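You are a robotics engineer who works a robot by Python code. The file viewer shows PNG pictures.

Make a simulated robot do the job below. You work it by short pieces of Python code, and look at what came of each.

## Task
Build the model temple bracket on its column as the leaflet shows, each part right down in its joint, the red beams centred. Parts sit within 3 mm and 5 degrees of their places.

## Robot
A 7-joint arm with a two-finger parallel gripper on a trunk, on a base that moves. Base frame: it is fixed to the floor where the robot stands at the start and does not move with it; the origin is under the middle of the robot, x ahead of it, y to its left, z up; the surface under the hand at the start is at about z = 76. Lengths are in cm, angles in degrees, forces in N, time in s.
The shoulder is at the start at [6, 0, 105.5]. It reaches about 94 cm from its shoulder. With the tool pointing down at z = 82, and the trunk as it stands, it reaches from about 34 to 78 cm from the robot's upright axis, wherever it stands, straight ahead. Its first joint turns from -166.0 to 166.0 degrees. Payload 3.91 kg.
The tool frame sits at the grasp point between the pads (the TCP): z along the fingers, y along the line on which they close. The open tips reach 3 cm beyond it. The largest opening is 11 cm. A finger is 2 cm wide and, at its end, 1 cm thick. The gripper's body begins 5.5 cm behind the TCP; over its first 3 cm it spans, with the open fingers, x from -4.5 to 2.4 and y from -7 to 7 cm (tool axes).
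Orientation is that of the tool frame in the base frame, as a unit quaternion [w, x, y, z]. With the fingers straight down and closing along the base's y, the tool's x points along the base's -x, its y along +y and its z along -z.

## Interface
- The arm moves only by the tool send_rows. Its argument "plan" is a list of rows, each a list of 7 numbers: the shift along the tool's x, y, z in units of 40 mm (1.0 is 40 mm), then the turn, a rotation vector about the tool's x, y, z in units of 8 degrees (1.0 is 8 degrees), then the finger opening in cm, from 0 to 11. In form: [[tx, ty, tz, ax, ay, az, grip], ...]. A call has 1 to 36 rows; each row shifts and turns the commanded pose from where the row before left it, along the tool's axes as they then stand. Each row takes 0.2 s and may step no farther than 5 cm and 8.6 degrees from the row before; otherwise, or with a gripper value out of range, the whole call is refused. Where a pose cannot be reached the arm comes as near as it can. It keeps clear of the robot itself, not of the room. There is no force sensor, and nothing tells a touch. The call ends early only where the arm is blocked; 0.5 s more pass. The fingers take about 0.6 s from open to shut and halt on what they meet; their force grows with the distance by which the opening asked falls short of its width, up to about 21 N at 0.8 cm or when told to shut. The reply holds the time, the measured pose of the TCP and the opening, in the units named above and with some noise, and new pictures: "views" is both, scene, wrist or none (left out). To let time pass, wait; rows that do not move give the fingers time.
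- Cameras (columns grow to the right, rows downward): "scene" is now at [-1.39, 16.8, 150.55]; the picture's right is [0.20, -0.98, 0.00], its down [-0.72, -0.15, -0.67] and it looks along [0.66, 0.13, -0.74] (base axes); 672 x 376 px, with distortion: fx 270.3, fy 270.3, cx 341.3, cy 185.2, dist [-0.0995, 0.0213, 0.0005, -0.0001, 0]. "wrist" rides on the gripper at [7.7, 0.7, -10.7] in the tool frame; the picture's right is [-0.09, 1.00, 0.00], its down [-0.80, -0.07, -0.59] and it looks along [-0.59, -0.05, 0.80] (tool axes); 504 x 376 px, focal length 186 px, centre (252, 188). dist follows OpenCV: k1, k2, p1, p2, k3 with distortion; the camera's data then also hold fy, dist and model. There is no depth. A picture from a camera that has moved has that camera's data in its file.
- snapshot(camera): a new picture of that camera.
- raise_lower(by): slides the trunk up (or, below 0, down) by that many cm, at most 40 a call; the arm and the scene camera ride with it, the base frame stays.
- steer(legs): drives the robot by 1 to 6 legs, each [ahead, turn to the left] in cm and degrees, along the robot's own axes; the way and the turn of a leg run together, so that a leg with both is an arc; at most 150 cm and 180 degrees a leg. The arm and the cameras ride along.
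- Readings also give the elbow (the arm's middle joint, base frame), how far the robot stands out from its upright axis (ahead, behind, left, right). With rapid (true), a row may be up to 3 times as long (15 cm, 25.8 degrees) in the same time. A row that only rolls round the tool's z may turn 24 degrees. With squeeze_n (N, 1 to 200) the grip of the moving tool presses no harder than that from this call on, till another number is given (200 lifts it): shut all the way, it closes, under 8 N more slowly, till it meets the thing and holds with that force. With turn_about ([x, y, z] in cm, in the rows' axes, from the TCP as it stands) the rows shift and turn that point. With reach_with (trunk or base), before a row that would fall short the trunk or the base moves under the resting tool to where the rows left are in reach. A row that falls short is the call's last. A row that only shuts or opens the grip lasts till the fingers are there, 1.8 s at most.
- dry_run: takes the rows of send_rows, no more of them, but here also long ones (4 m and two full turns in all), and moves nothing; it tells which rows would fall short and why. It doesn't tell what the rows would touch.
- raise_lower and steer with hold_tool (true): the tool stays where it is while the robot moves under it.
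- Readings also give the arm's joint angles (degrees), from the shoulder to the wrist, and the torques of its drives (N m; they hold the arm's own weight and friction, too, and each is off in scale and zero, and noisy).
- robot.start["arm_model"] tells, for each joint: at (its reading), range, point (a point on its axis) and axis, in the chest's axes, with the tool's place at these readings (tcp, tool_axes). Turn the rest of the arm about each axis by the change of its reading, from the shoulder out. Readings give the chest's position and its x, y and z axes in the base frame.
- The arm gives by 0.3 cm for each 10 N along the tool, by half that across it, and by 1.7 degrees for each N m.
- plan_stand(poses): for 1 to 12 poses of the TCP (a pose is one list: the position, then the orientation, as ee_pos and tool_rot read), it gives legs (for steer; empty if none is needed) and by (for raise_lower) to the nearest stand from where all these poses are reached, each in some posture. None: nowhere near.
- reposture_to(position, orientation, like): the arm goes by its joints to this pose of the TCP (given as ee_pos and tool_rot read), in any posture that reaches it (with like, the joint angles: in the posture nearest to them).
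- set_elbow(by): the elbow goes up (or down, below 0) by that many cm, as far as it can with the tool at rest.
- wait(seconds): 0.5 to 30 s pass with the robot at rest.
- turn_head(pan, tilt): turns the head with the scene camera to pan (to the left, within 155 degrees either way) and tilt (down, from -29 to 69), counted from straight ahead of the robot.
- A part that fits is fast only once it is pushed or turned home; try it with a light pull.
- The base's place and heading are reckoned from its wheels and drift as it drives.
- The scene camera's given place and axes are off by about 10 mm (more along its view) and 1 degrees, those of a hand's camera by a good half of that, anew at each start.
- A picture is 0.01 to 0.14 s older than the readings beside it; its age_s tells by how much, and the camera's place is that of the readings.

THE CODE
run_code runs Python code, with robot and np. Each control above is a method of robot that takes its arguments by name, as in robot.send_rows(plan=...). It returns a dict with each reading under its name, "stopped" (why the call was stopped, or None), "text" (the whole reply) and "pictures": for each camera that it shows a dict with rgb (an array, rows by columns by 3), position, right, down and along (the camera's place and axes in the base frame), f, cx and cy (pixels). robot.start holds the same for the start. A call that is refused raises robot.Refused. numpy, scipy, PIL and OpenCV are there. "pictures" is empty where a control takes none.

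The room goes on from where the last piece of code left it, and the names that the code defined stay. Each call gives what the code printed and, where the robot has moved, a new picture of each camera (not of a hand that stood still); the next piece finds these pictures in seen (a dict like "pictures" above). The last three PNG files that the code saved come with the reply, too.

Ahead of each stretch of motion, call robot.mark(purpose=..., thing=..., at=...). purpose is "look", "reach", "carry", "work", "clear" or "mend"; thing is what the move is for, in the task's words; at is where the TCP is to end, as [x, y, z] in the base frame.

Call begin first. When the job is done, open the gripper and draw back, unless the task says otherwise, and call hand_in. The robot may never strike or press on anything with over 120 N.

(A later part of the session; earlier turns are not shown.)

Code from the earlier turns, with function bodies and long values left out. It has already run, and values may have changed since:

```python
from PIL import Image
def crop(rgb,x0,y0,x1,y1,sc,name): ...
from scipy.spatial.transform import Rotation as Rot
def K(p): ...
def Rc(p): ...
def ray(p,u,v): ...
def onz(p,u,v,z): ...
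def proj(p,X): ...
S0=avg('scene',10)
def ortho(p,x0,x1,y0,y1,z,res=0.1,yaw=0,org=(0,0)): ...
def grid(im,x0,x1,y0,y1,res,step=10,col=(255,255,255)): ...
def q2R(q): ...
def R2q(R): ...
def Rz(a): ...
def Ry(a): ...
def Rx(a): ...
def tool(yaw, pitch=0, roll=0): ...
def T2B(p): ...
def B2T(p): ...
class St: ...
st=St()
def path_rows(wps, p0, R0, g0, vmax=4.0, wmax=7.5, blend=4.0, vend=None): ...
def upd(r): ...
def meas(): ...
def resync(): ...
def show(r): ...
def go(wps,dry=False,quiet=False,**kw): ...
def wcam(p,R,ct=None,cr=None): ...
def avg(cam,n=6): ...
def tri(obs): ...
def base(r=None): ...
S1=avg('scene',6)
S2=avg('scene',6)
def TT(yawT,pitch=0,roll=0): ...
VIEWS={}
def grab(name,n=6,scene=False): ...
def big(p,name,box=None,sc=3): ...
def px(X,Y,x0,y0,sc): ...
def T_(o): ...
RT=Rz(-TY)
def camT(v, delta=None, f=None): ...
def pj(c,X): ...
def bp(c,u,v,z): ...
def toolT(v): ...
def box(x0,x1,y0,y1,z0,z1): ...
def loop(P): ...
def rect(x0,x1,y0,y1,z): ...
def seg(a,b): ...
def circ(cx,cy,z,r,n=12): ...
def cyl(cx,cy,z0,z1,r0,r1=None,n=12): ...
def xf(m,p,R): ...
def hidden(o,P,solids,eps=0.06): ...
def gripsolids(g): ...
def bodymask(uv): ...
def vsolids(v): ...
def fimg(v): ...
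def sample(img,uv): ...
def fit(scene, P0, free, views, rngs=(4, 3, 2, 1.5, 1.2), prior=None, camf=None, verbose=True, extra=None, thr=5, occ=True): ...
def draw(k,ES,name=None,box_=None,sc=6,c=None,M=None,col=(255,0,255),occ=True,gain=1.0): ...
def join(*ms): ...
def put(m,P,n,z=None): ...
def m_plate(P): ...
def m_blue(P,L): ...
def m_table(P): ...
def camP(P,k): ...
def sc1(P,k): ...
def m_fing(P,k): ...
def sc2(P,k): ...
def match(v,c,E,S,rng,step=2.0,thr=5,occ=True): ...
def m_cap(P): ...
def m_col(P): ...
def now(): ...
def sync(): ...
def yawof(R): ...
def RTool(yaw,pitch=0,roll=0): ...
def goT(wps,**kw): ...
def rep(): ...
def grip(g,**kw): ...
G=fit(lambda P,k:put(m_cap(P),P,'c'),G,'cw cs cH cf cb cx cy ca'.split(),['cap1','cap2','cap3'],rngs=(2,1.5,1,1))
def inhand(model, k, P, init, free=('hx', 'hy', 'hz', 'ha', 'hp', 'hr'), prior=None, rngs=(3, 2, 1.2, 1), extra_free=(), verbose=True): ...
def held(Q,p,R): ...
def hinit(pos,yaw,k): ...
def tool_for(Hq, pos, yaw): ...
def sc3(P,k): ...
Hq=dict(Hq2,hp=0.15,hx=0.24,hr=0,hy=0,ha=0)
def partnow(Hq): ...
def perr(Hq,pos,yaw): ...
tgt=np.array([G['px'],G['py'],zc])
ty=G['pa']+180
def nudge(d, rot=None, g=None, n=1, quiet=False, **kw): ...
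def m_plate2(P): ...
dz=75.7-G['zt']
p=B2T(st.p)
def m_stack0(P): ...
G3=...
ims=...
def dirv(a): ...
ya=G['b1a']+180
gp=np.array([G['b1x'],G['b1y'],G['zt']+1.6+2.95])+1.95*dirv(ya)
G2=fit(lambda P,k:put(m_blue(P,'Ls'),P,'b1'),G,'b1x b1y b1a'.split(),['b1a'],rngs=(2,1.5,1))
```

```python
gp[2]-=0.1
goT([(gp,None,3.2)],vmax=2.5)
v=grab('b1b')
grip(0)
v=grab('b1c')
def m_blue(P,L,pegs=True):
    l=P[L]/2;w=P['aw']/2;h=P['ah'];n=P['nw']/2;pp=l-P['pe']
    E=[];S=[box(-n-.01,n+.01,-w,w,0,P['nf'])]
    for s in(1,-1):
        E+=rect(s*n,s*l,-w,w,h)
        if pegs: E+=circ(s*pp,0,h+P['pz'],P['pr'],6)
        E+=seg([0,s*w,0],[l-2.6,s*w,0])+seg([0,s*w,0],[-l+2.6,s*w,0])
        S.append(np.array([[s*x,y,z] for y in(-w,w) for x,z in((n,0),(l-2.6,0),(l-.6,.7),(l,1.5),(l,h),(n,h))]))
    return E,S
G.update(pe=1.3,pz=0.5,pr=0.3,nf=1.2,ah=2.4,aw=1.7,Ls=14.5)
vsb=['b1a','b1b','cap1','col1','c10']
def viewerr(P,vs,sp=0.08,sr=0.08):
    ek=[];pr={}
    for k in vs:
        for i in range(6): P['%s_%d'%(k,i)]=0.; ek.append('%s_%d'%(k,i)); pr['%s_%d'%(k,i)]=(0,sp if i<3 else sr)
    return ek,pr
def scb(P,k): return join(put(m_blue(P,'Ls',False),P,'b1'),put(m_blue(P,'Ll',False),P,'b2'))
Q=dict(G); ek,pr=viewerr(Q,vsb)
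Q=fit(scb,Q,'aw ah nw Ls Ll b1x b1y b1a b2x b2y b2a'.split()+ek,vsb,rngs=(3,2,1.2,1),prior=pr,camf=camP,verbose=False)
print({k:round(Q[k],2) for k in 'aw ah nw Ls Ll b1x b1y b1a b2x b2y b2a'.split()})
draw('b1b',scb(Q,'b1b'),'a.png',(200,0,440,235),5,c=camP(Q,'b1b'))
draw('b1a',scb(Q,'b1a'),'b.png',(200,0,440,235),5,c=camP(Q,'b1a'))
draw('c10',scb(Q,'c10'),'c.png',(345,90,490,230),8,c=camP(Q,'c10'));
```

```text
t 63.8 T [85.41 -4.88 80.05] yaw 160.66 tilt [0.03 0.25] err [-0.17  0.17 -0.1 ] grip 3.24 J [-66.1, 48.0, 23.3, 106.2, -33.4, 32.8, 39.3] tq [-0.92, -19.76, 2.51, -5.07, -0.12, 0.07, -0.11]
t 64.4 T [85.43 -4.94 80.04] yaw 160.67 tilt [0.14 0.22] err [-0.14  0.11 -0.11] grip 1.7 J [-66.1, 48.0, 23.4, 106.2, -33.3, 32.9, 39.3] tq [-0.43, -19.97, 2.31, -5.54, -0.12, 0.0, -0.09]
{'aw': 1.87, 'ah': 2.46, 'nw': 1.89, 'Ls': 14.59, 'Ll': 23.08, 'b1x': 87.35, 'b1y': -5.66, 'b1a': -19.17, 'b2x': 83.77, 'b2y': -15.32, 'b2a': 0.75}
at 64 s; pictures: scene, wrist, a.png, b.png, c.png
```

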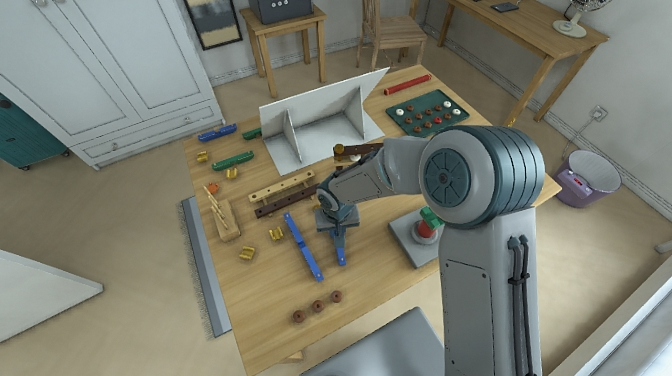

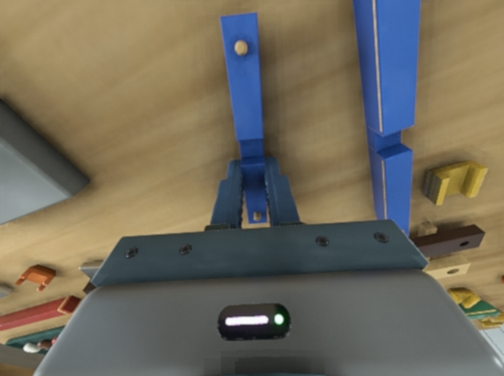

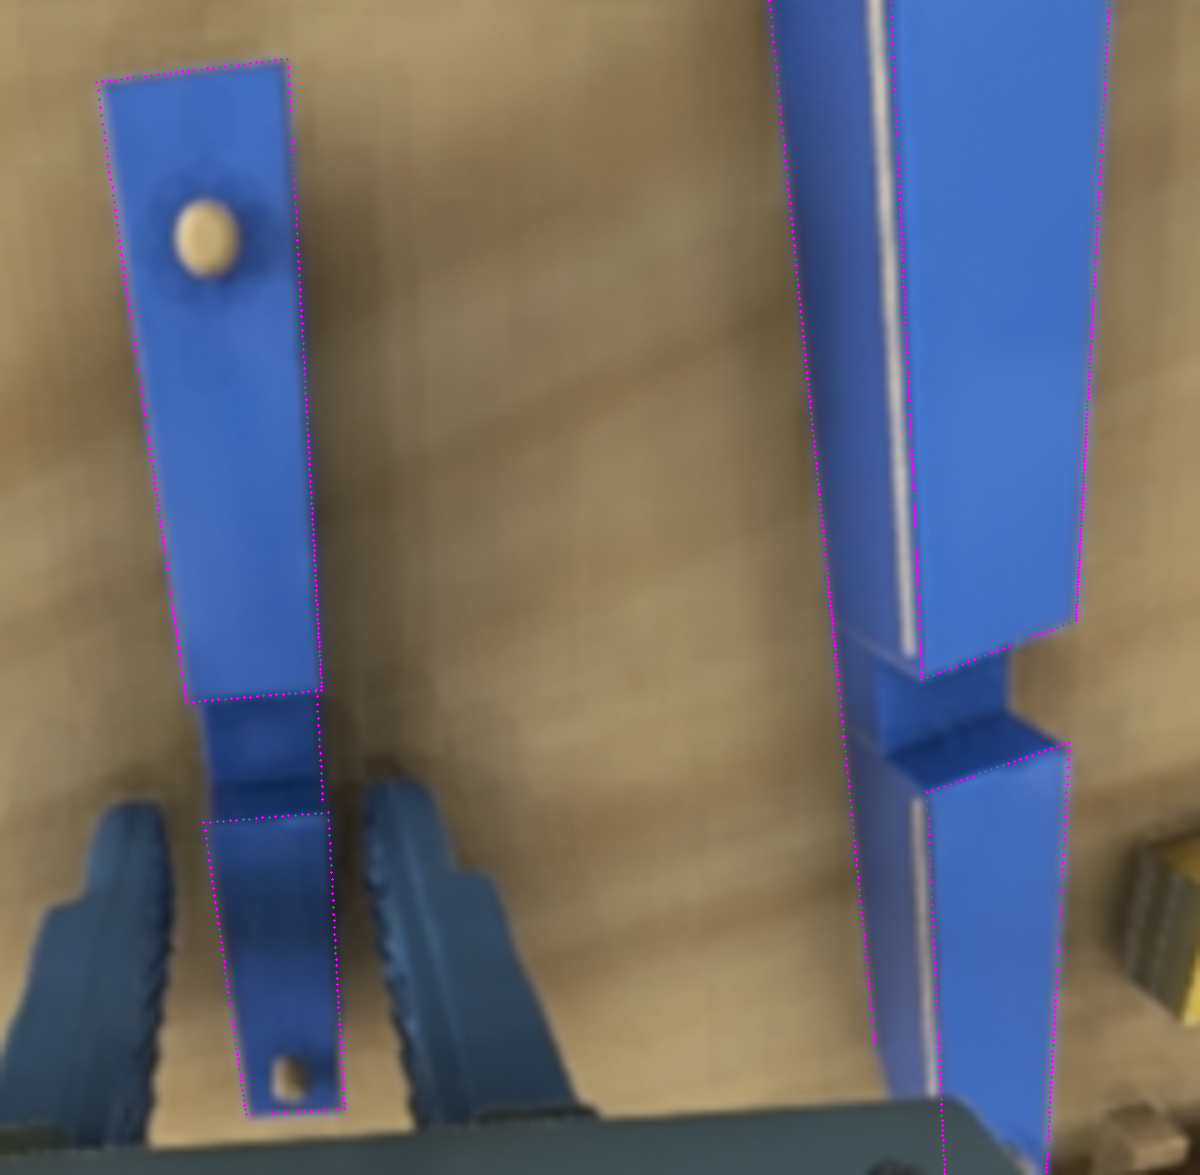

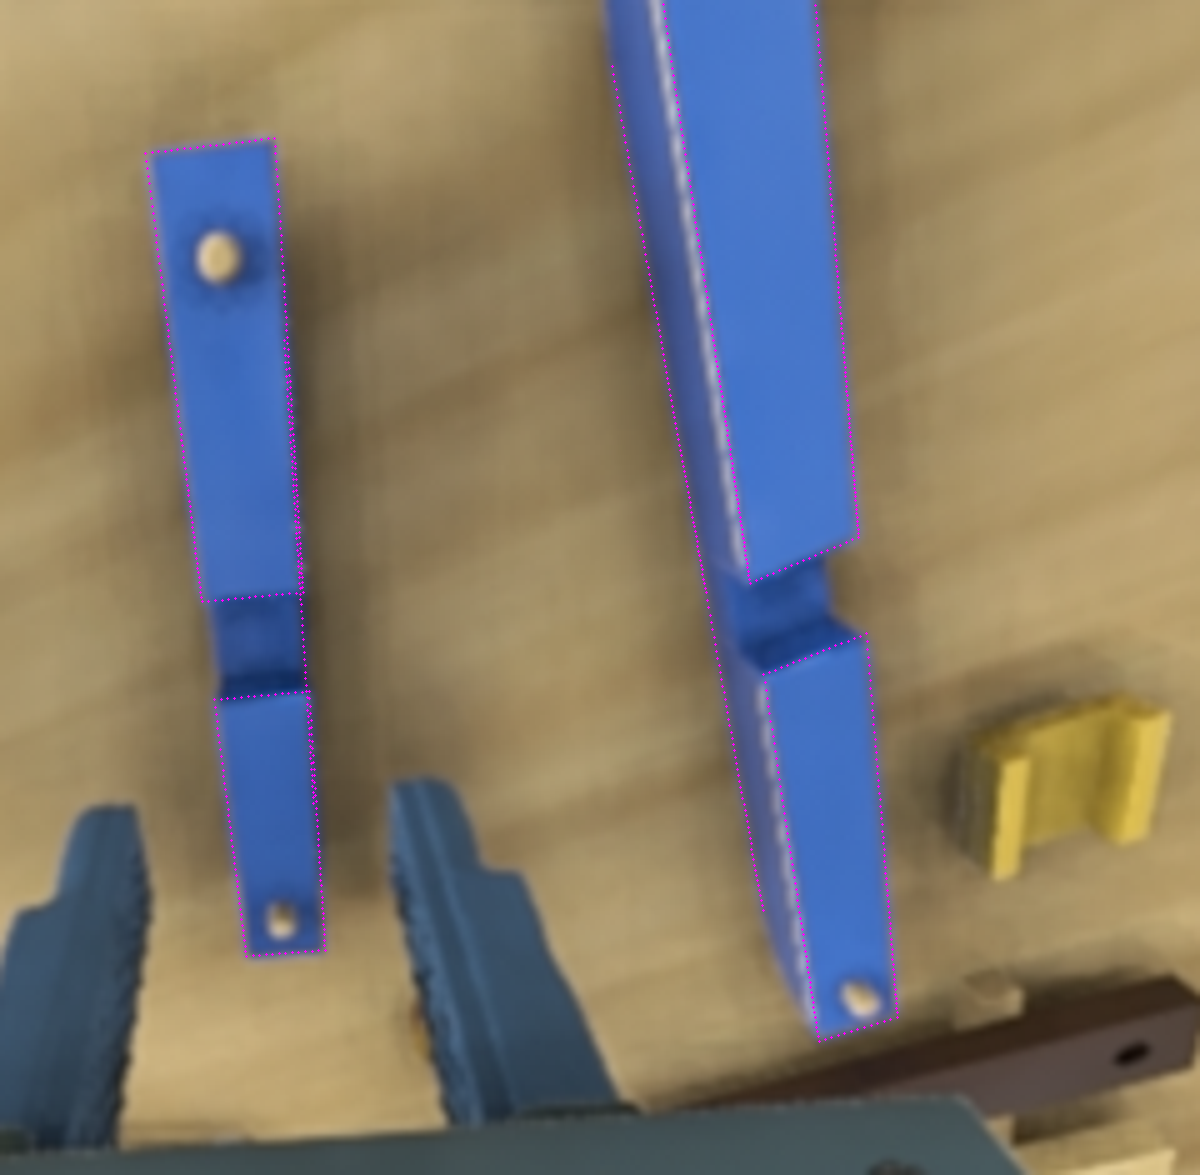

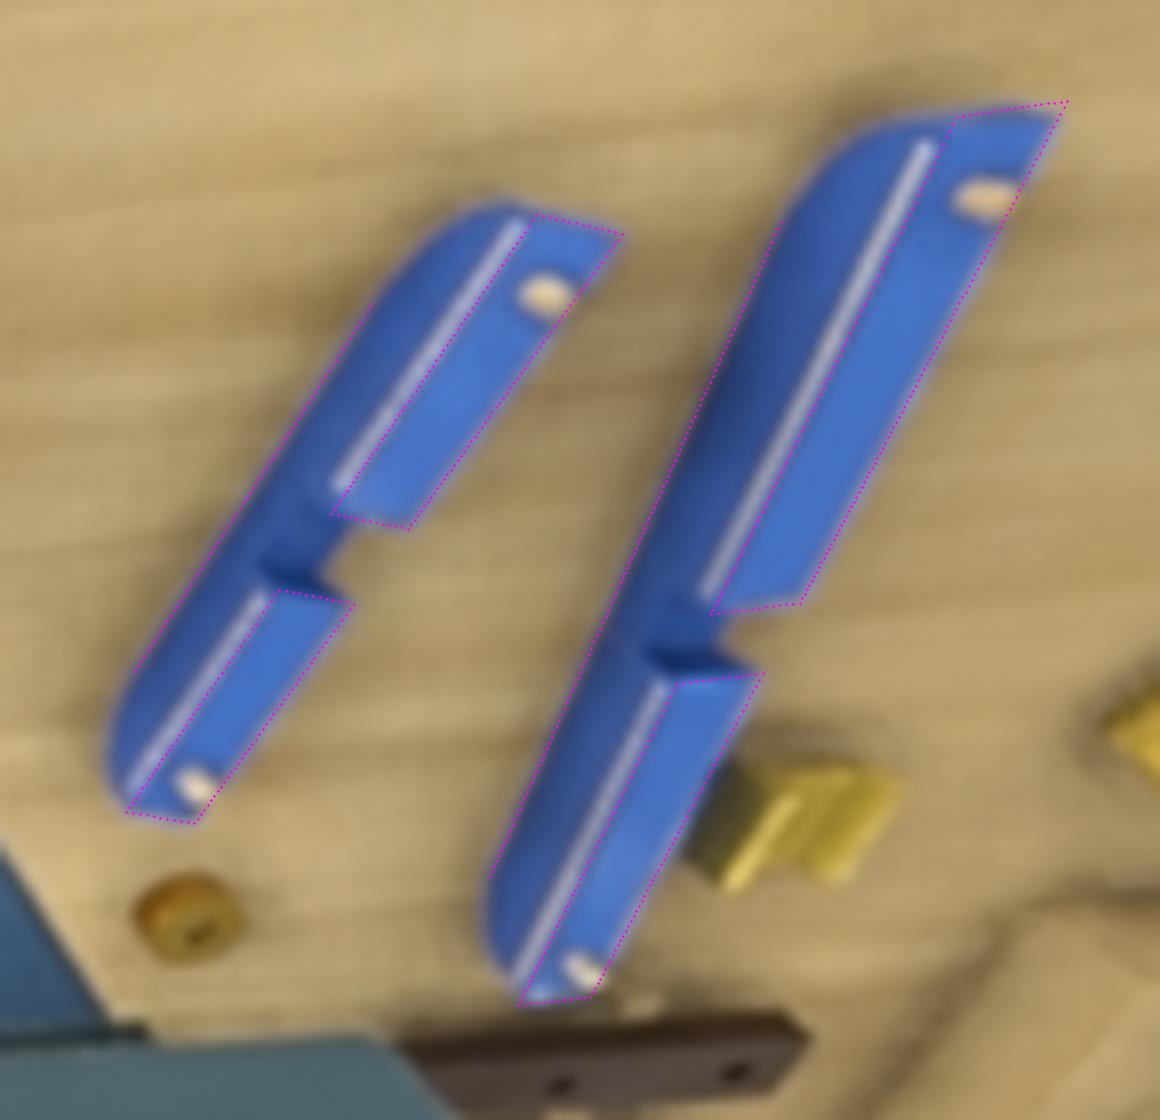

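```python
for k in 'ah nw Ls Ll b2x b2y b2a'.split(): G[k]=Q[k]
G.update(aw=1.84,ah=2.48,pe=1.2,pz=.3,pr=.3,nf=1.24)
HK=('hx','hy','hz','ha','hp','hr')
mBs=lambda P:m_blue(P,'Ls'); mBl=lambda P:m_blue(P,'Ll')
Hq,scn=inhand(mBs,'b1c',G,hinit([Q['b1x'],Q['b1y'],G['zt']],0,'b1c'),prior=dict(hx=.5,hy=.2,hz=.1,ha=2,hp=.3,hr=.3))
Hq={k:Hq[k] for k in HK}
PLACED=[('cap',m_cap,np.array([0,0,10.95]),0.)]
def m_struct(P,skip=()):
    ms=[m_plate(P)]+[xf(m(P),p,Rz(a)) for n,m,p,a in PLACED if n not in skip]
    return join(*ms)
def s2T(P,p,a=0): return np.array([P['px'],P['py'],P['zt']])+Rz(P['pa'])@np.array(p,float),P['pa']+a
def measure(name,model,Hq,pos,ang,pic=None,rngs=(2,1.5,1),n=4,hprior=None,box_=None,gr=True):
    # pose error of the held part against its place (structure frame), from one picture
    global GS
    if gr: grab(name,n=n)
    v=VIEWS[name]; p,R=toolT(v)
    Q=dict(G,**Hq)
    def s_part(Q,k): return xf(model(Q),*held(Q,p,R))
    def s_both1(Q,k): a=s_part(Q,k); return a[0],a[1]
    Q=fit(s_both1,Q,list(HK),[name],rngs=rngs,prior=hprior or dict(hx=.2,hy=.05,hz=.1,ha=.7,hp=1,hr=.5),verbose=False)
    m1=fit.M; n1=len(fit.M[name]['ei'])
    part=s_part(Q,name)
    def s_str(P,k): a=put(m_struct(P),P,'p'); return a[0],a[1]+part[1]
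    S=fit(s_str,dict(G),'px py pa zt'.split(),[name],rngs=rngs if rngs[0]>2 else (3,)+tuple(rngs),prior=dict(zt=.15),verbose=False); GS=S
    H={k:Q[k] for k in HK}
    q,Qr=held(H,p,R); tp,ta=s2T(S,pos,ang)
    e=q-tp; r=np.degrees(Rot.from_matrix(Qr@Rz(ta).T).as_rotvec())
    print(' hand',{k:round(x,2) for k,x in H.items()},n1,'| col',[round(S[k],2) for k in('px','py','pa','zt')],len(fit.M[name]['ei']),'\n ERR',e.round(2),'rot',r.round(2))
    if pic: draw(name,join(part,put(m_struct(S),S,'p')),pic,box_ or (110,0,400,235),5 if box_ is None else int(min(1400/(box_[2]-box_[0]),1150/(box_[3]-box_[1]))))
    return H,e,r
G.update(px=97.78,py=16.92,pa=-3.05)
Z1=10.95+G['cf']
tpos,tang=np.array([0,0,Z1]),90
tp,tR=tool_for(Hq,*s2T(G,tpos+[0,0,1.4+0.8],tang)); print(tp)
robot.mark(purpose='carry',thing='short blue arm',at=list(T2B(tp-[0,0,2.2])))
p=B2T(st.p)
goT([(p+[0,0,9],None,None),([92,6,tp[2]+3],125,None),(tp+[0,0,2.5],tR,None),(tp,None,None)],blend=5)
H2,e,r_=measure('b1d',mBs,Hq,tpos,tang,'a.png')
```

```text
hx=-2.082(0.01) hy=0.006(0.01) hz=-4.252(0.03) ha=-0.116(0.08) hp=0.116(0.27) hr=0.109(0.28)
   {'b1c': (194, 0.23)}
[97.88353857 18.99110442 95.72186675]
t 67.8 T [98.   18.99 95.54] yaw 87.11 tilt [0.53 0.23] err [ 0.12 -0.01 -0.18] grip 1.7 J [-41.4, 26.4, 13.2, 108.8, -8.6, 45.9, 60.9] tq [-1.08, -17.09, 0.03, -7.14, -0.24, 0.01, -0.02]
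 hand {'hx': -2.07, 'hy': -0.0, 'hz': -4.24, 'ha': -0.12, 'hp': -0.17, 'hr': -0.06} 196 | col [97.9, 17.0, -3.06, 75.68] 307 
 ERR [ 0.03 -0.06  2.04] rot [ 0.4  -0.6   0.05]
at 68 s; pictures: scene, wrist, a.png
```

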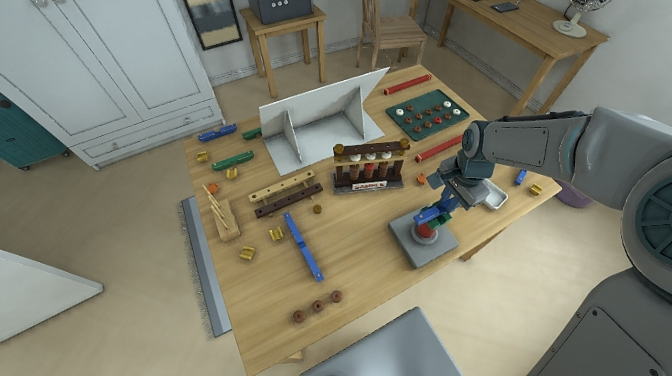

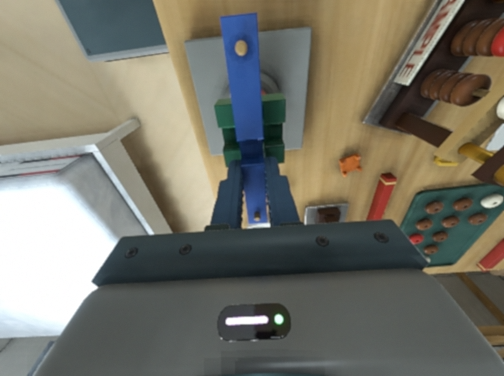

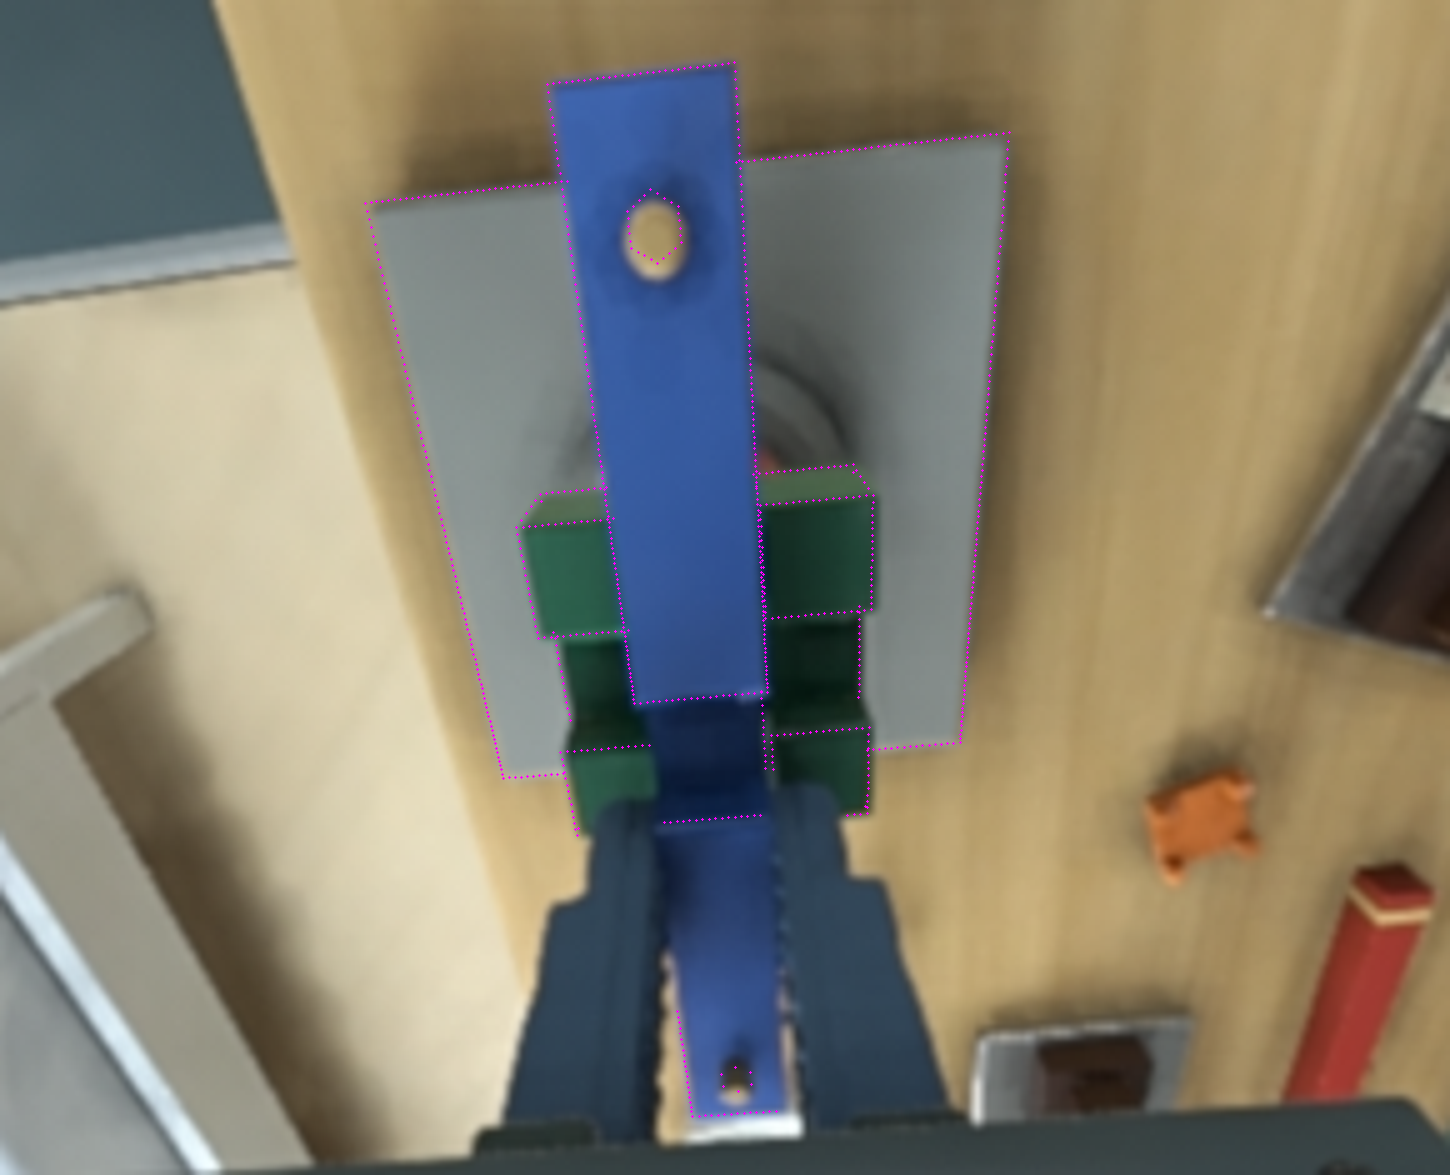

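```python
G.update(pe=1.3,pr=.32)
robot.mark(purpose='work',thing='short blue arm',at=list(T2B(tp-[0,0,2.2])))
nudge([0,0.05,-1.35],rot=[-0.2,0.4,0],n=4)
H2,e,r_=measure('b1e',mBs,Hq,tpos,tang)
if abs(e[0])<0.12 and abs(e[1])<0.15 and e[2]<1.0:
    nudge([-e[0]*.5,-e[1]*.7,-e[2]-0.3],n=3)
    H2,e,r_=measure('b1f',mBs,Hq,tpos,tang,'a.png')
```

```text
t 69.1 T [97.99 18.96 94.41] yaw 87.24 tilt [-0.27  0.02] err [ 0.11 -0.08  0.04] grip 1.7 J [-41.1, 27.5, 13.2, 109.4, -8.4, 43.8, 60.5] tq [-1.06, -16.93, -0.05, -7.1, -0.26, -0.16, 0.0]
 hand {'hx': -2.06, 'hy': 0.02, 'hz': -4.23, 'ha': -0.07, 'hp': -0.41, 'hr': 0.31} 198 | col [97.88, 16.9, -2.96, 75.75] 317 
 ERR [-0.02  0.01  0.86] rot [0.44 0.55 0.13]
t 69.8 T [97.95 19.1  93.82] yaw 87.17 tilt [-0.23  0.28] err [0.06 0.06 0.61] grip 1.7 J [-41.2, 28.4, 12.9, 109.2, -8.8, 43.1, 60.6] tq [-0.33, -10.26, 0.04, -3.33, 0.0, 0.01, -0.06]
 hand {'hx': -2.05, 'hy': 0.02, 'hz': -4.24, 'ha': -0.06, 'hp': -0.64, 'hr': 0.22} 199 | col [97.9, 16.88, -3.05, 75.84] 347 
 ERR [-0.08  0.19  0.17] rot [0.93 0.42 0.16]
at 70 s; pictures: scene, wrist, a.png
```

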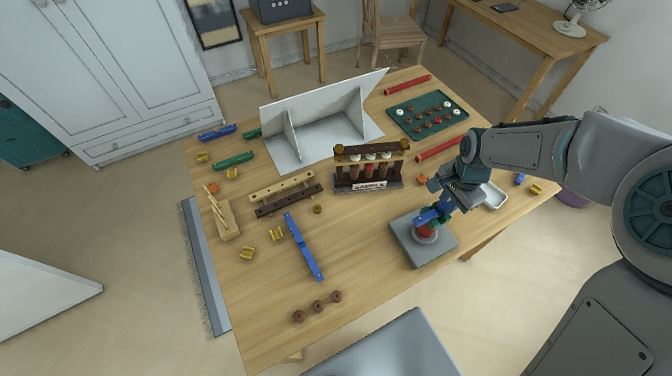

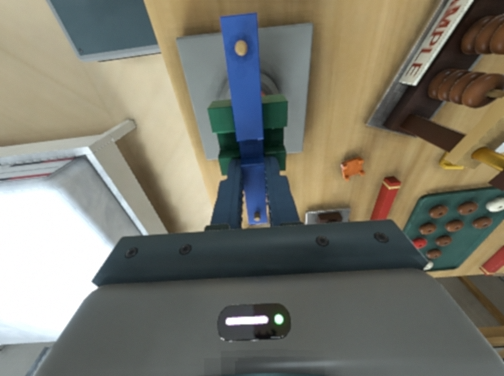

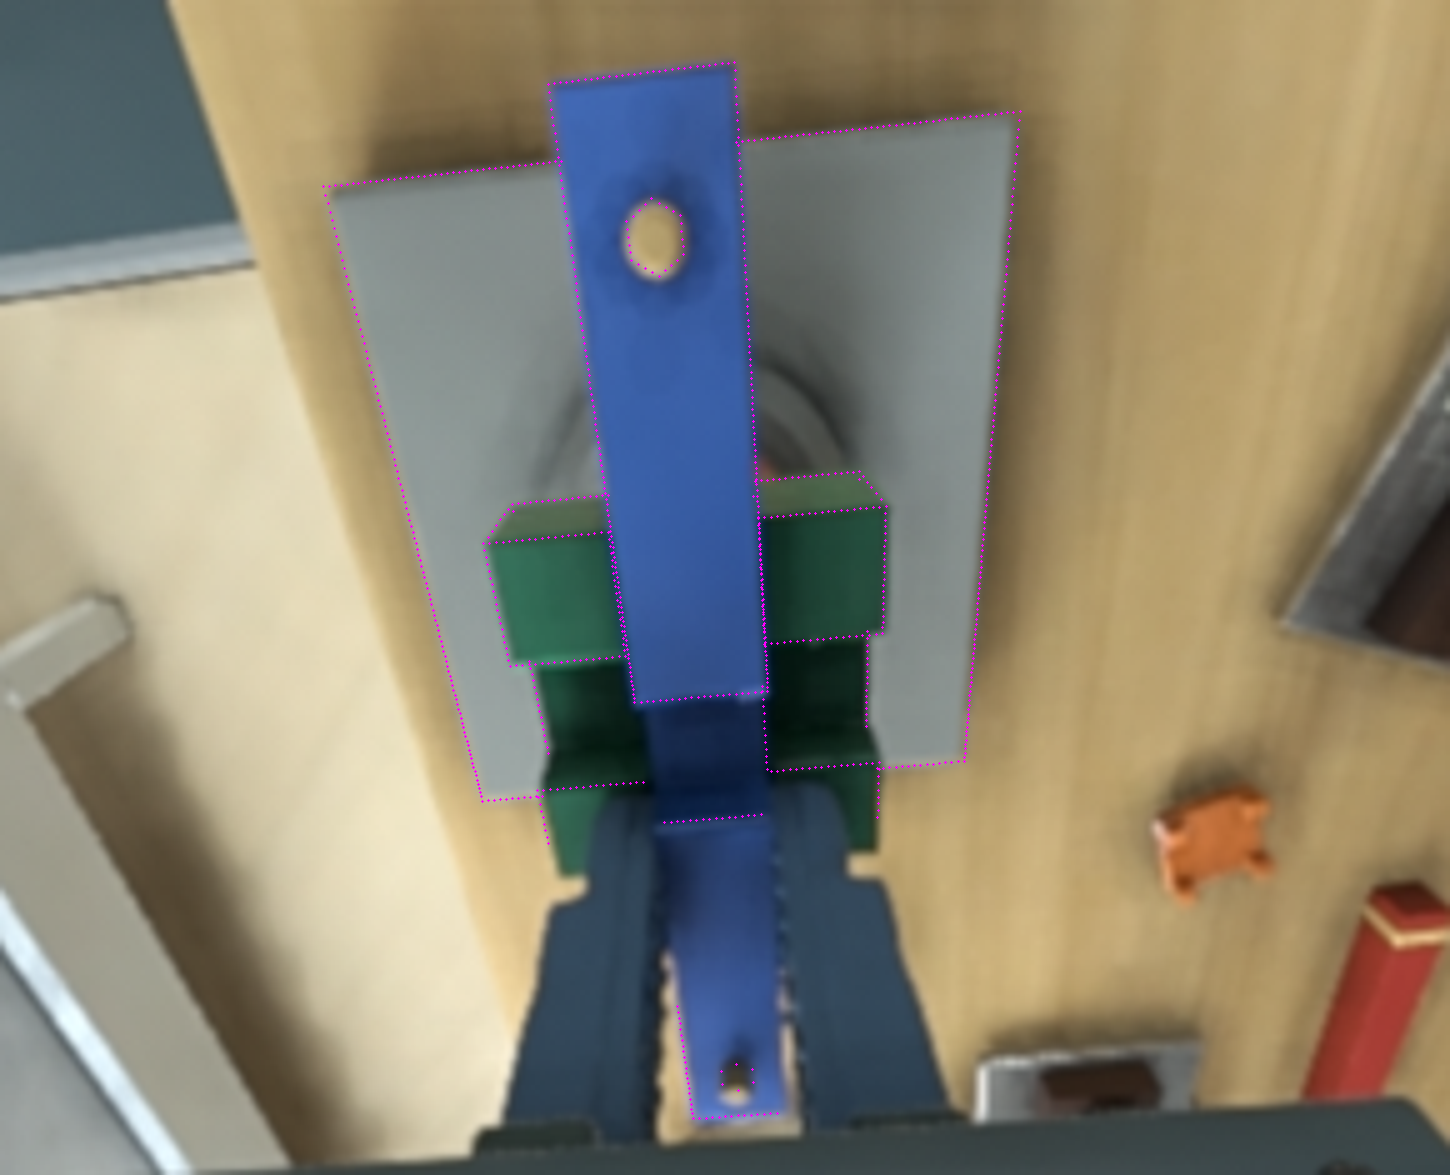

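```python
def sR(P): return Rx(P.get('sr',0))@Ry(P.get('sp',0))@Rz(P['pa'])
PIV=np.array([0,0,14.])
def s2Tm(P,p,a=0):
    R=sR(P); return np.array([P['px'],P['py'],P['zt']])+PIV+R@(np.array(p,float)-PIV),R@Rz(a)
def putS(m,P): return xf(m,*s2Tm(P,[0,0,0]))
def fitS(name,occl=(),rngs=(3,2,1.5,1),skip=(),P0=None,verbose=False):
    def s_str(P,k): a=putS(m_struct(P,skip),P); return a[0],a[1]+list(occl)
    return fit(s_str,dict(P0 or G,sr=0.,sp=0.),'px py pa zt sr sp'.split(),[name],rngs=rngs,prior=dict(zt=.15,sr=.25,sp=.25),verbose=verbose)
def measure(name,model,Hq,pos,ang,pic=None,rngs=(2,1.5,1),n=4,hprior=None,box_=None,gr=True,srngs=(3,2,1.5,1)):
    global GS
    if gr: grab(name,n=n)
    v=VIEWS[name]; p,R=toolT(v)
    Q=dict(G,**Hq)
    def s_part(Q,k): return xf(model(Q),*held(Q,p,R))
    Q=fit(s_part,Q,list(HK),[name],rngs=rngs,prior=hprior or dict(hx=.2,hy=.05,hz=.1,ha=.7,hp=1,hr=.3),verbose=False)
    n1=len(fit.M[name]['ei']); part=s_part(Q,name)
    S=fitS(name,part[1],srngs); GS=S
    H={k:Q[k] for k in HK}
    q,Qr=held(H,p,R); tp,tR=s2Tm(S,pos,ang)
    e=q-tp; r=np.degrees(Rot.from_matrix(Qr@tR.T).as_rotvec())
    print(' hand',{k:round(x,2) for k,x in H.items()},n1,'| col',[round(S[k],2) for k in('px','py','pa','zt','sr','sp')],len(fit.M[name]['ei']),'\n ERR',e.round(2),'rot',r.round(2))
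    if pic: draw(name,join(part,putS(m_struct(S),S)),pic,box_ or (110,0,400,235),5 if box_ is None else int(min(1400/(box_[2]-box_[0]),1150/(box_[3]-box_[1]))))
    return H,e,r
for k in('b1d','b1e','b1f'): H2,e,r_=measure(k,mBs,Hq,tpos,tang,gr=False)
```

```text
hand {'hx': -2.06, 'hy': 0.0, 'hz': -4.24, 'ha': -0.12, 'hp': -0.33, 'hr': 0.03} 200 | col [97.84, 17.02, -3.05, 75.7, -0.12, -0.29] 311 
 ERR [ 0.09 -0.07  2.03] rot [ 0.68 -0.23  0.05]
 hand {'hx': -2.06, 'hy': 0.02, 'hz': -4.23, 'ha': -0.07, 'hp': -0.43, 'hr': 0.19} 198 | col [97.85, 16.91, -2.95, 75.75, -0.1, -0.19] 320 
 ERR [ 0.01 -0.01  0.86] rot [0.56 0.62 0.12]
 hand {'hx': -2.05, 'hy': 0.02, 'hz': -4.24, 'ha': -0.06, 'hp': -0.64, 'hr': 0.16} 197 | col [97.87, 16.89, -3.03, 75.76, -0.08, -0.34] 342 
 ERR [-0.05  0.18  0.25] rot [1.01 0.7  0.14]
at 70 s; pictures: none, as the robot has not moved
```

```python
nudge([0,-0.14,0.62],n=2)
H2,e,r_=measure('b1g',mBs,Hq,tpos,tang)
```

```text
t 70.5 T [97.87 19.03 93.71] yaw 87.24 tilt [-0.27  0.24] err [-0.03  0.14 -0.12] grip 1.7 J [-41.4, 28.2, 12.9, 109.5, -8.8, 43.1, 60.8] tq [-1.47, -16.54, 0.42, -5.84, 0.03, 0.02, 0.0]
 hand {'hx': -2.05, 'hy': 0.02, 'hz': -4.24, 'ha': -0.05, 'hp': -0.62, 'hr': 0.17} 198 | col [97.79, 16.91, -2.95, 75.63, 0.33, -0.31] 329 
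 ERR [-0.06  0.09  0.27] rot [0.54 0.71 0.15]
at 71 s; pictures: scene, wrist
```

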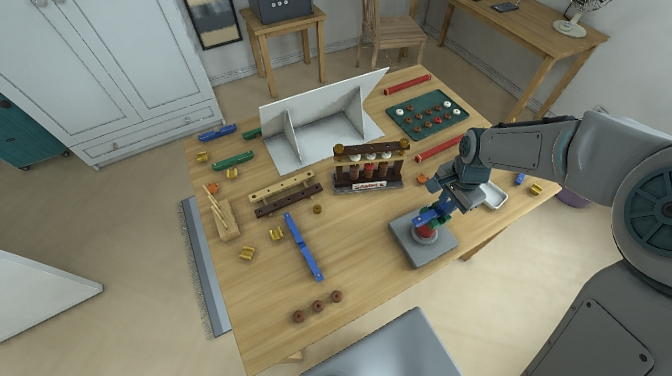

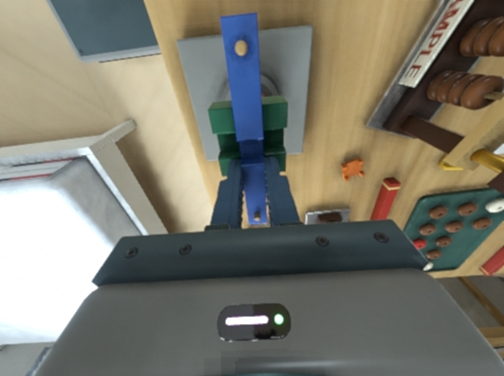

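```python
nudge([0.02,-0.08,0.05],n=1,quiet=True)
H2,e,r_=measure('b1h',mBs,Hq,tpos,tang)
robot.mark(purpose='clear',thing='short blue arm',at=list(st.p+[0,0,6]))
grip(3.5)
goT([(B2T(st.p)+[0,0,5],None,4)],vmax=3)
def check(name,model,pos,ang,pic=None,skip=(),gr=True,rngs=(2,1.5,1),box_=None,quiet=False,prior=None):
    # where a part sits, against its place (structure frame)
    global GS
    if gr: grab(name,n=6)
    occ=putS(xf(model(G),np.array(pos,float),Rz(ang)),G)[1]
    S=fitS(name,occ,skip=skip); GS=S
    def sp(Q,k):
        a=putS(xf(model(Q),np.array(pos)+[Q['ex'],Q['ey'],Q['ez']],Rx(Q['er'])@Ry(Q['ep'])@Rz(ang+Q['ea'])),Q); return a[0],a[1]+putS(m_struct(Q,skip),Q)[1]
    EK='ex ey ez ea er ep'.split()
    Q=fit(sp,dict(S,**{k:0. for k in EK}),EK,[name],rngs=rngs,prior=prior or dict(ex=.3,ey=.3,ez=.3,ea=3,er=1,ep=1),verbose=False)
    print(' col',[round(S[k],2) for k in('px','py','pa','zt','sr','sp')],'SITS',{k:(round(Q[k],2),round(float(fit.sd[k]),2)) for k in EK},len(fit.M[name]['ei']))
    if pic: draw(name,join(sp(Q,name),putS(m_struct(S,skip),S)),pic,box_ or (110,0,400,235),5 if box_ is None else int(min(1400/(box_[2]-box_[0]),1150/(box_[3]-box_[1]))))
    return Q
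Q=check('b1i',mBs,tpos,tang,'a.png')
```

```text
hand {'hx': -2.06, 'hy': 0.02, 'hz': -4.24, 'ha': -0.05, 'hp': -0.46, 'hr': 0.17} 199 | col [97.82, 16.8, -2.98, 75.75, 0.17, -0.39] 324 
 ERR [-0.06 -0.1   0.35] rot [0.35 0.77 0.14]
t 71.6 T [97.88 18.8  93.88] yaw 87.22 tilt [-0.23  0.04] err [-0.03 -0.01  0.  ] grip 3.49 J [-41.4, 28.0, 13.0, 109.6, -8.6, 43.0, 60.8] tq [-0.84, -16.91, -0.03, -6.35, -0.15, 0.05, -0.03]
t 73.0 T [97.97 18.78 98.69] yaw 87.16 tilt [-0.34 -0.  ] err [ 0.05 -0.03 -0.19] grip 3.99 J [-40.7, 23.3, 13.9, 107.6, -6.9, 49.6, 59.6] tq [-0.89, -15.21, -0.2, -6.92, -0.22, -0.03, -0.12]
 col [97.85, 16.92, -3.08, 75.67, -0.02, -0.42] SITS {'ex': (-0.05, 0.01), 'ey': (0.01, 0.02), 'ez': (-0.05, 0.04), 'ea': (-0.31, 0.09), 'er': (-0.26, 0.45), 'ep': (1.92, 0.29)} 222
at 73 s; pictures: scene, wrist, a.png
```

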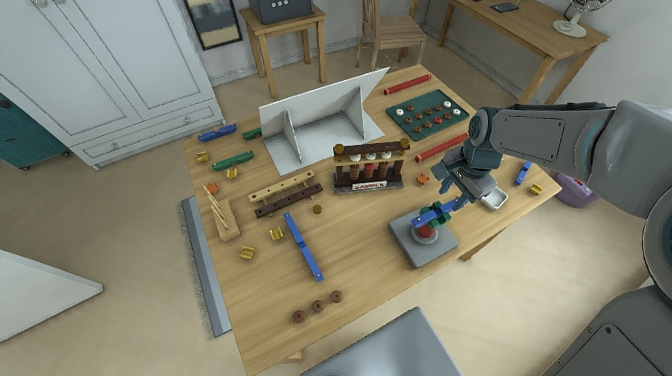

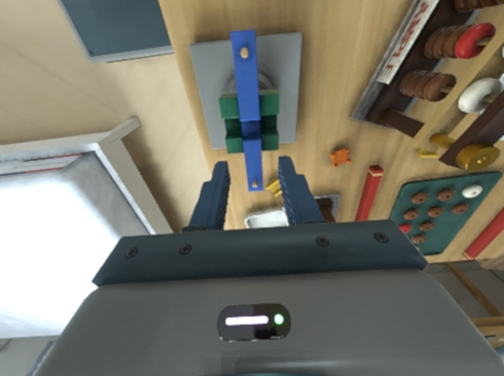

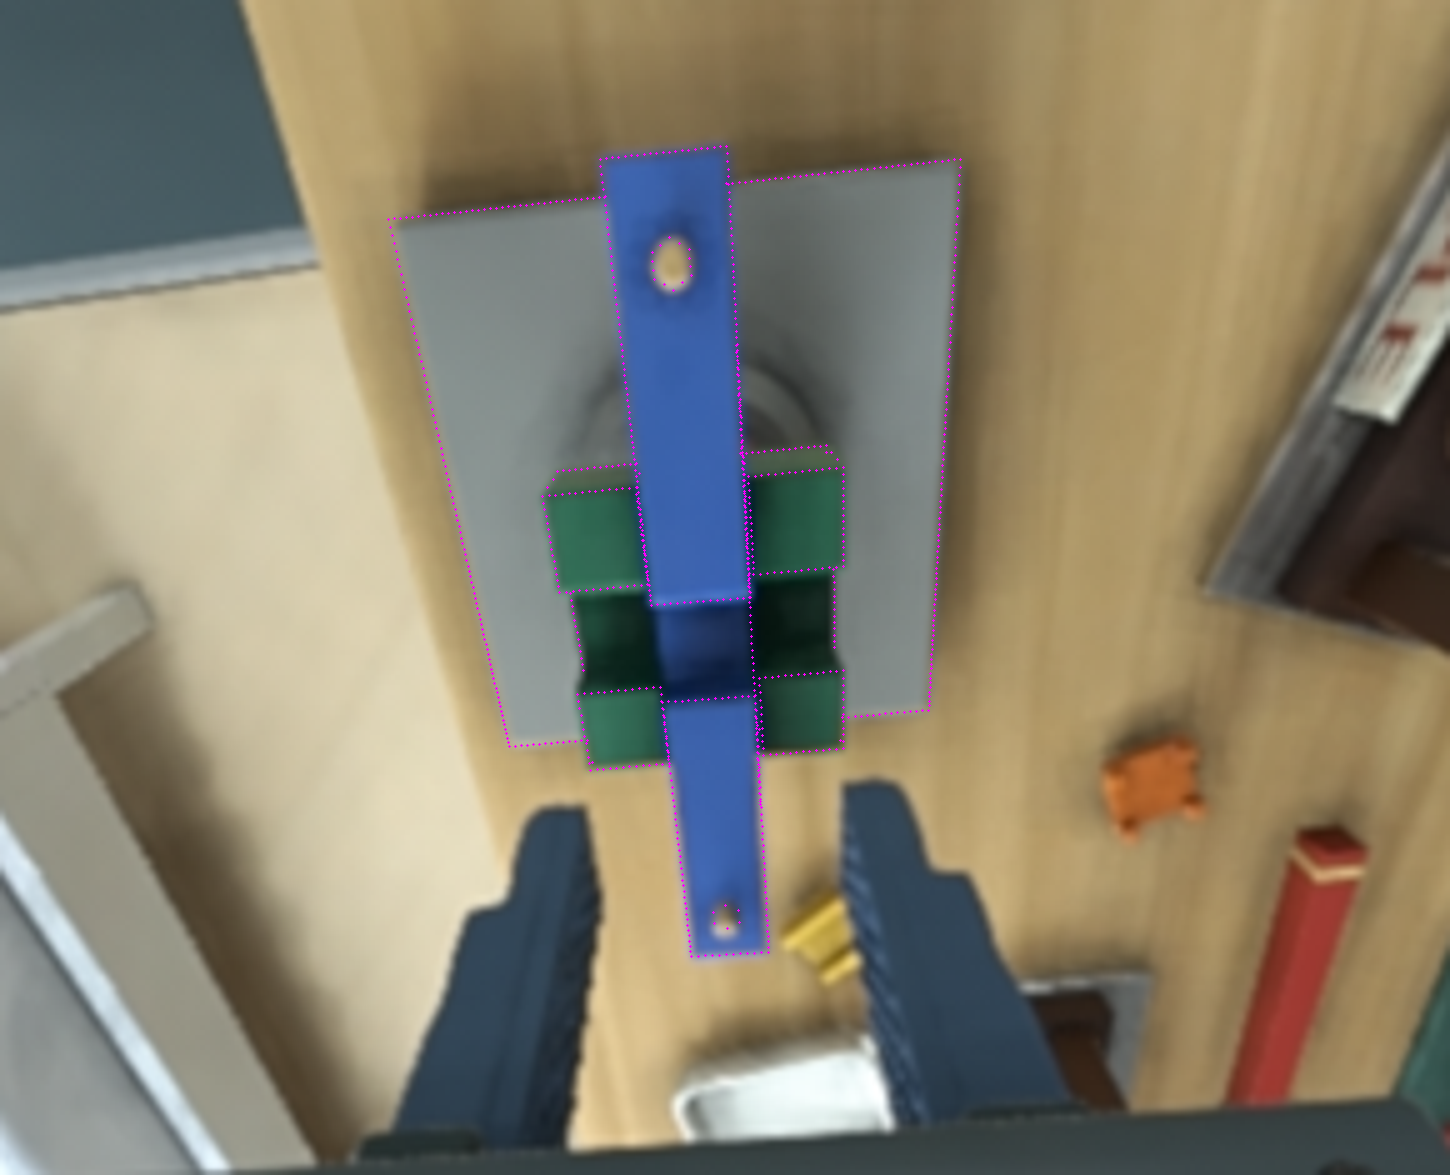

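```python
def m_blue(P,L,pegs=True):
    l=P[L]/2;w=P['aw']/2;h=P['ah'];n=P['nw']/2;pp=l-P['pe']
    E=[];S=[box(-n-.01,n+.01,-w,w,0,P['nf'])]
    for s in(1,-1):
        E+=rect(s*n,s*l,-w,w,h)
        if pegs: E+=circ(s*pp,0,h+P['pz'],P['pr'],6)
        S.append(np.array([[s*x,y,z] for y in(-w,w) for x,z in((n,0),(l-2.6,0),(l-.6,.7),(l,1.5),(l,h),(n,h))]))
    return E,S
PLACED.append(('b1',mBs,np.array([0,0,Z1]),90.))
def nrm(a): return dirv(a+90)[:2]
def sas(s,g,R=22):
    d=(g[2]-s[2]+180)%360-180
    rest=np.array(g[:2])-np.array(s[:2])-R*(nrm(s[2])-nrm(g[2]))
    a,b=np.linalg.solve(np.array([dirv(s[2])[:2],dirv(g[2])[:2]]).T,rest)
    return [[float(a),0.],[float(R*np.radians(d)),float(d)],[float(b),0.]]
# canonical frame = odometry frame of the first stand by the column; CAN maps it to the present odometry frame
CAN=dict(a=0.,t=np.zeros(2)); PC=np.array([97.80,16.92]); PA=-3.05
def c2o(p):
    q=(Rz(CAN['a'])[:2,:2]@np.array(p[:2]))+CAN['t']; return np.r_[q,p[2]+CAN['a']] if len(p)==3 else q
def c2o3(p): return np.r_[c2o(p[:2]),p[2]]
def setcan(p_can,a_can,p_odo,a_odo):
    CAN['a']=a_odo-a_can; CAN['t']=np.array(p_odo[:2])-Rz(CAN['a'])[:2,:2]@np.array(p_can[:2]); print('CAN',round(CAN['a'],2),CAN['t'].round(2))
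def ride(p,yaw,b0,b1):
    # pose that, with the base at b0, becomes (p,yaw) with the base at b1
    d=b0[2]-b1[2]; q=Rz(d)@(np.array(p,float)-[b1[0],b1[1],0])+[b0[0],b0[1],0]; return q,yaw+d
def drive(legs):
    b0=base(); pT=B2T(st.p); RTt=RT@st.R
    r=robot.steer(legs=legs); upd(r); b1=base()
    q,_=ride(pT,0,b1,b0); st.p=T2B(q); st.R=Rz(b1[2]-b0[2])@st.R
    print('stop',r['stopped'],r.get('cut short'),'base',b1.round(2),'chest z',r['chest axes'][2]); rep()
    return r
STA=np.array([134.7,-17.5,88.8])
STB=np.array([47,-67.8,-1.3])
gS=np.array([44.0,-24.5])
q,y=ride([gS[0],gS[1]+1,100],88,base(),STB); print(q,y,sas(base(),STB))
goT([(q,y,4)],dry=True)
```

```text
[ 90.45788026 -20.634663   100.        ] 178.2 [[-30.221141082122813, 0.0], [-34.63431367657547, -90.2], [-64.68855302950315, 0.0]]
15 every row is in reach
at 73 s; pictures: scene, wrist
```

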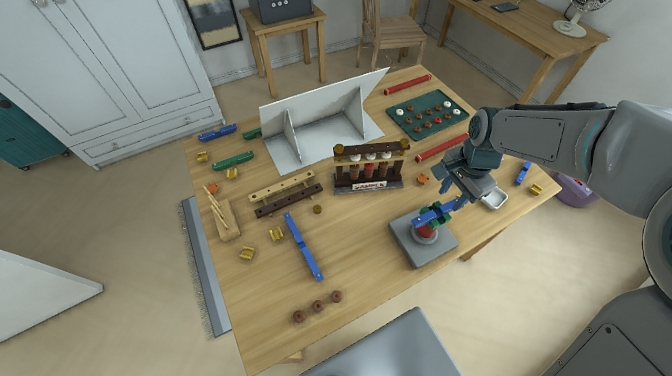

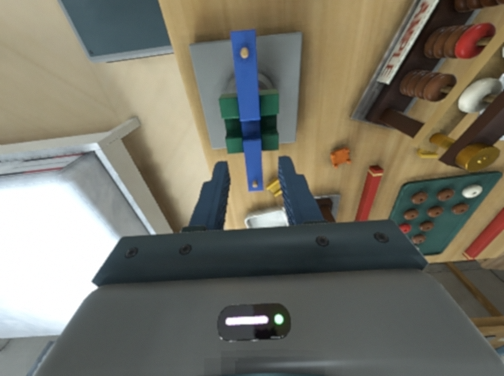

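```python
STB=np.array([40,-67.8,-1.3])
q,y=ride([gS[0],gS[1]+1,99],88,base(),STB)
robot.mark(purpose='reach',thing='short green arm',at=list(T2B([gS[0],gS[1]+2,80.3])))
goT([(B2T(st.p)+[-1,-6,2],None,4),(q,y,4)])
drive(sas(base(),STB))
v=grab('g1a',scene=True); big(v,'a.png',(0,0,504,240),3)
```

```text
t 76.8 T [ 90.22 -13.62  98.71] yaw 177.92 tilt [-0.05  0.19] err [-0.21  0.02 -0.29] grip 3.99 J [-60.5, 23.9, 41.2, 113.3, -20.6, 50.1, 23.6] tq [-0.43, -13.82, 1.74, -6.49, -0.11, -0.03, -0.11]
stop None leg 2 base [ 40.63 -64.98  -2.7 ] chest z [0.0055, -0.0219, 0.9997]
t 86.9 T [ 45.31 -21.14  98.9 ] yaw 86.29 tilt [0.38 0.19] err [-0.4  -0.35 -0.1 ] grip 3.99 J [-62.8, 28.2, 39.6, 109.2, -22.7, 51.8, 24.7] tq [-1.33, -15.6, 2.39, -7.08, -0.1, 0.03, -0.12]
at 87 s; pictures: scene, wrist, a.png
```

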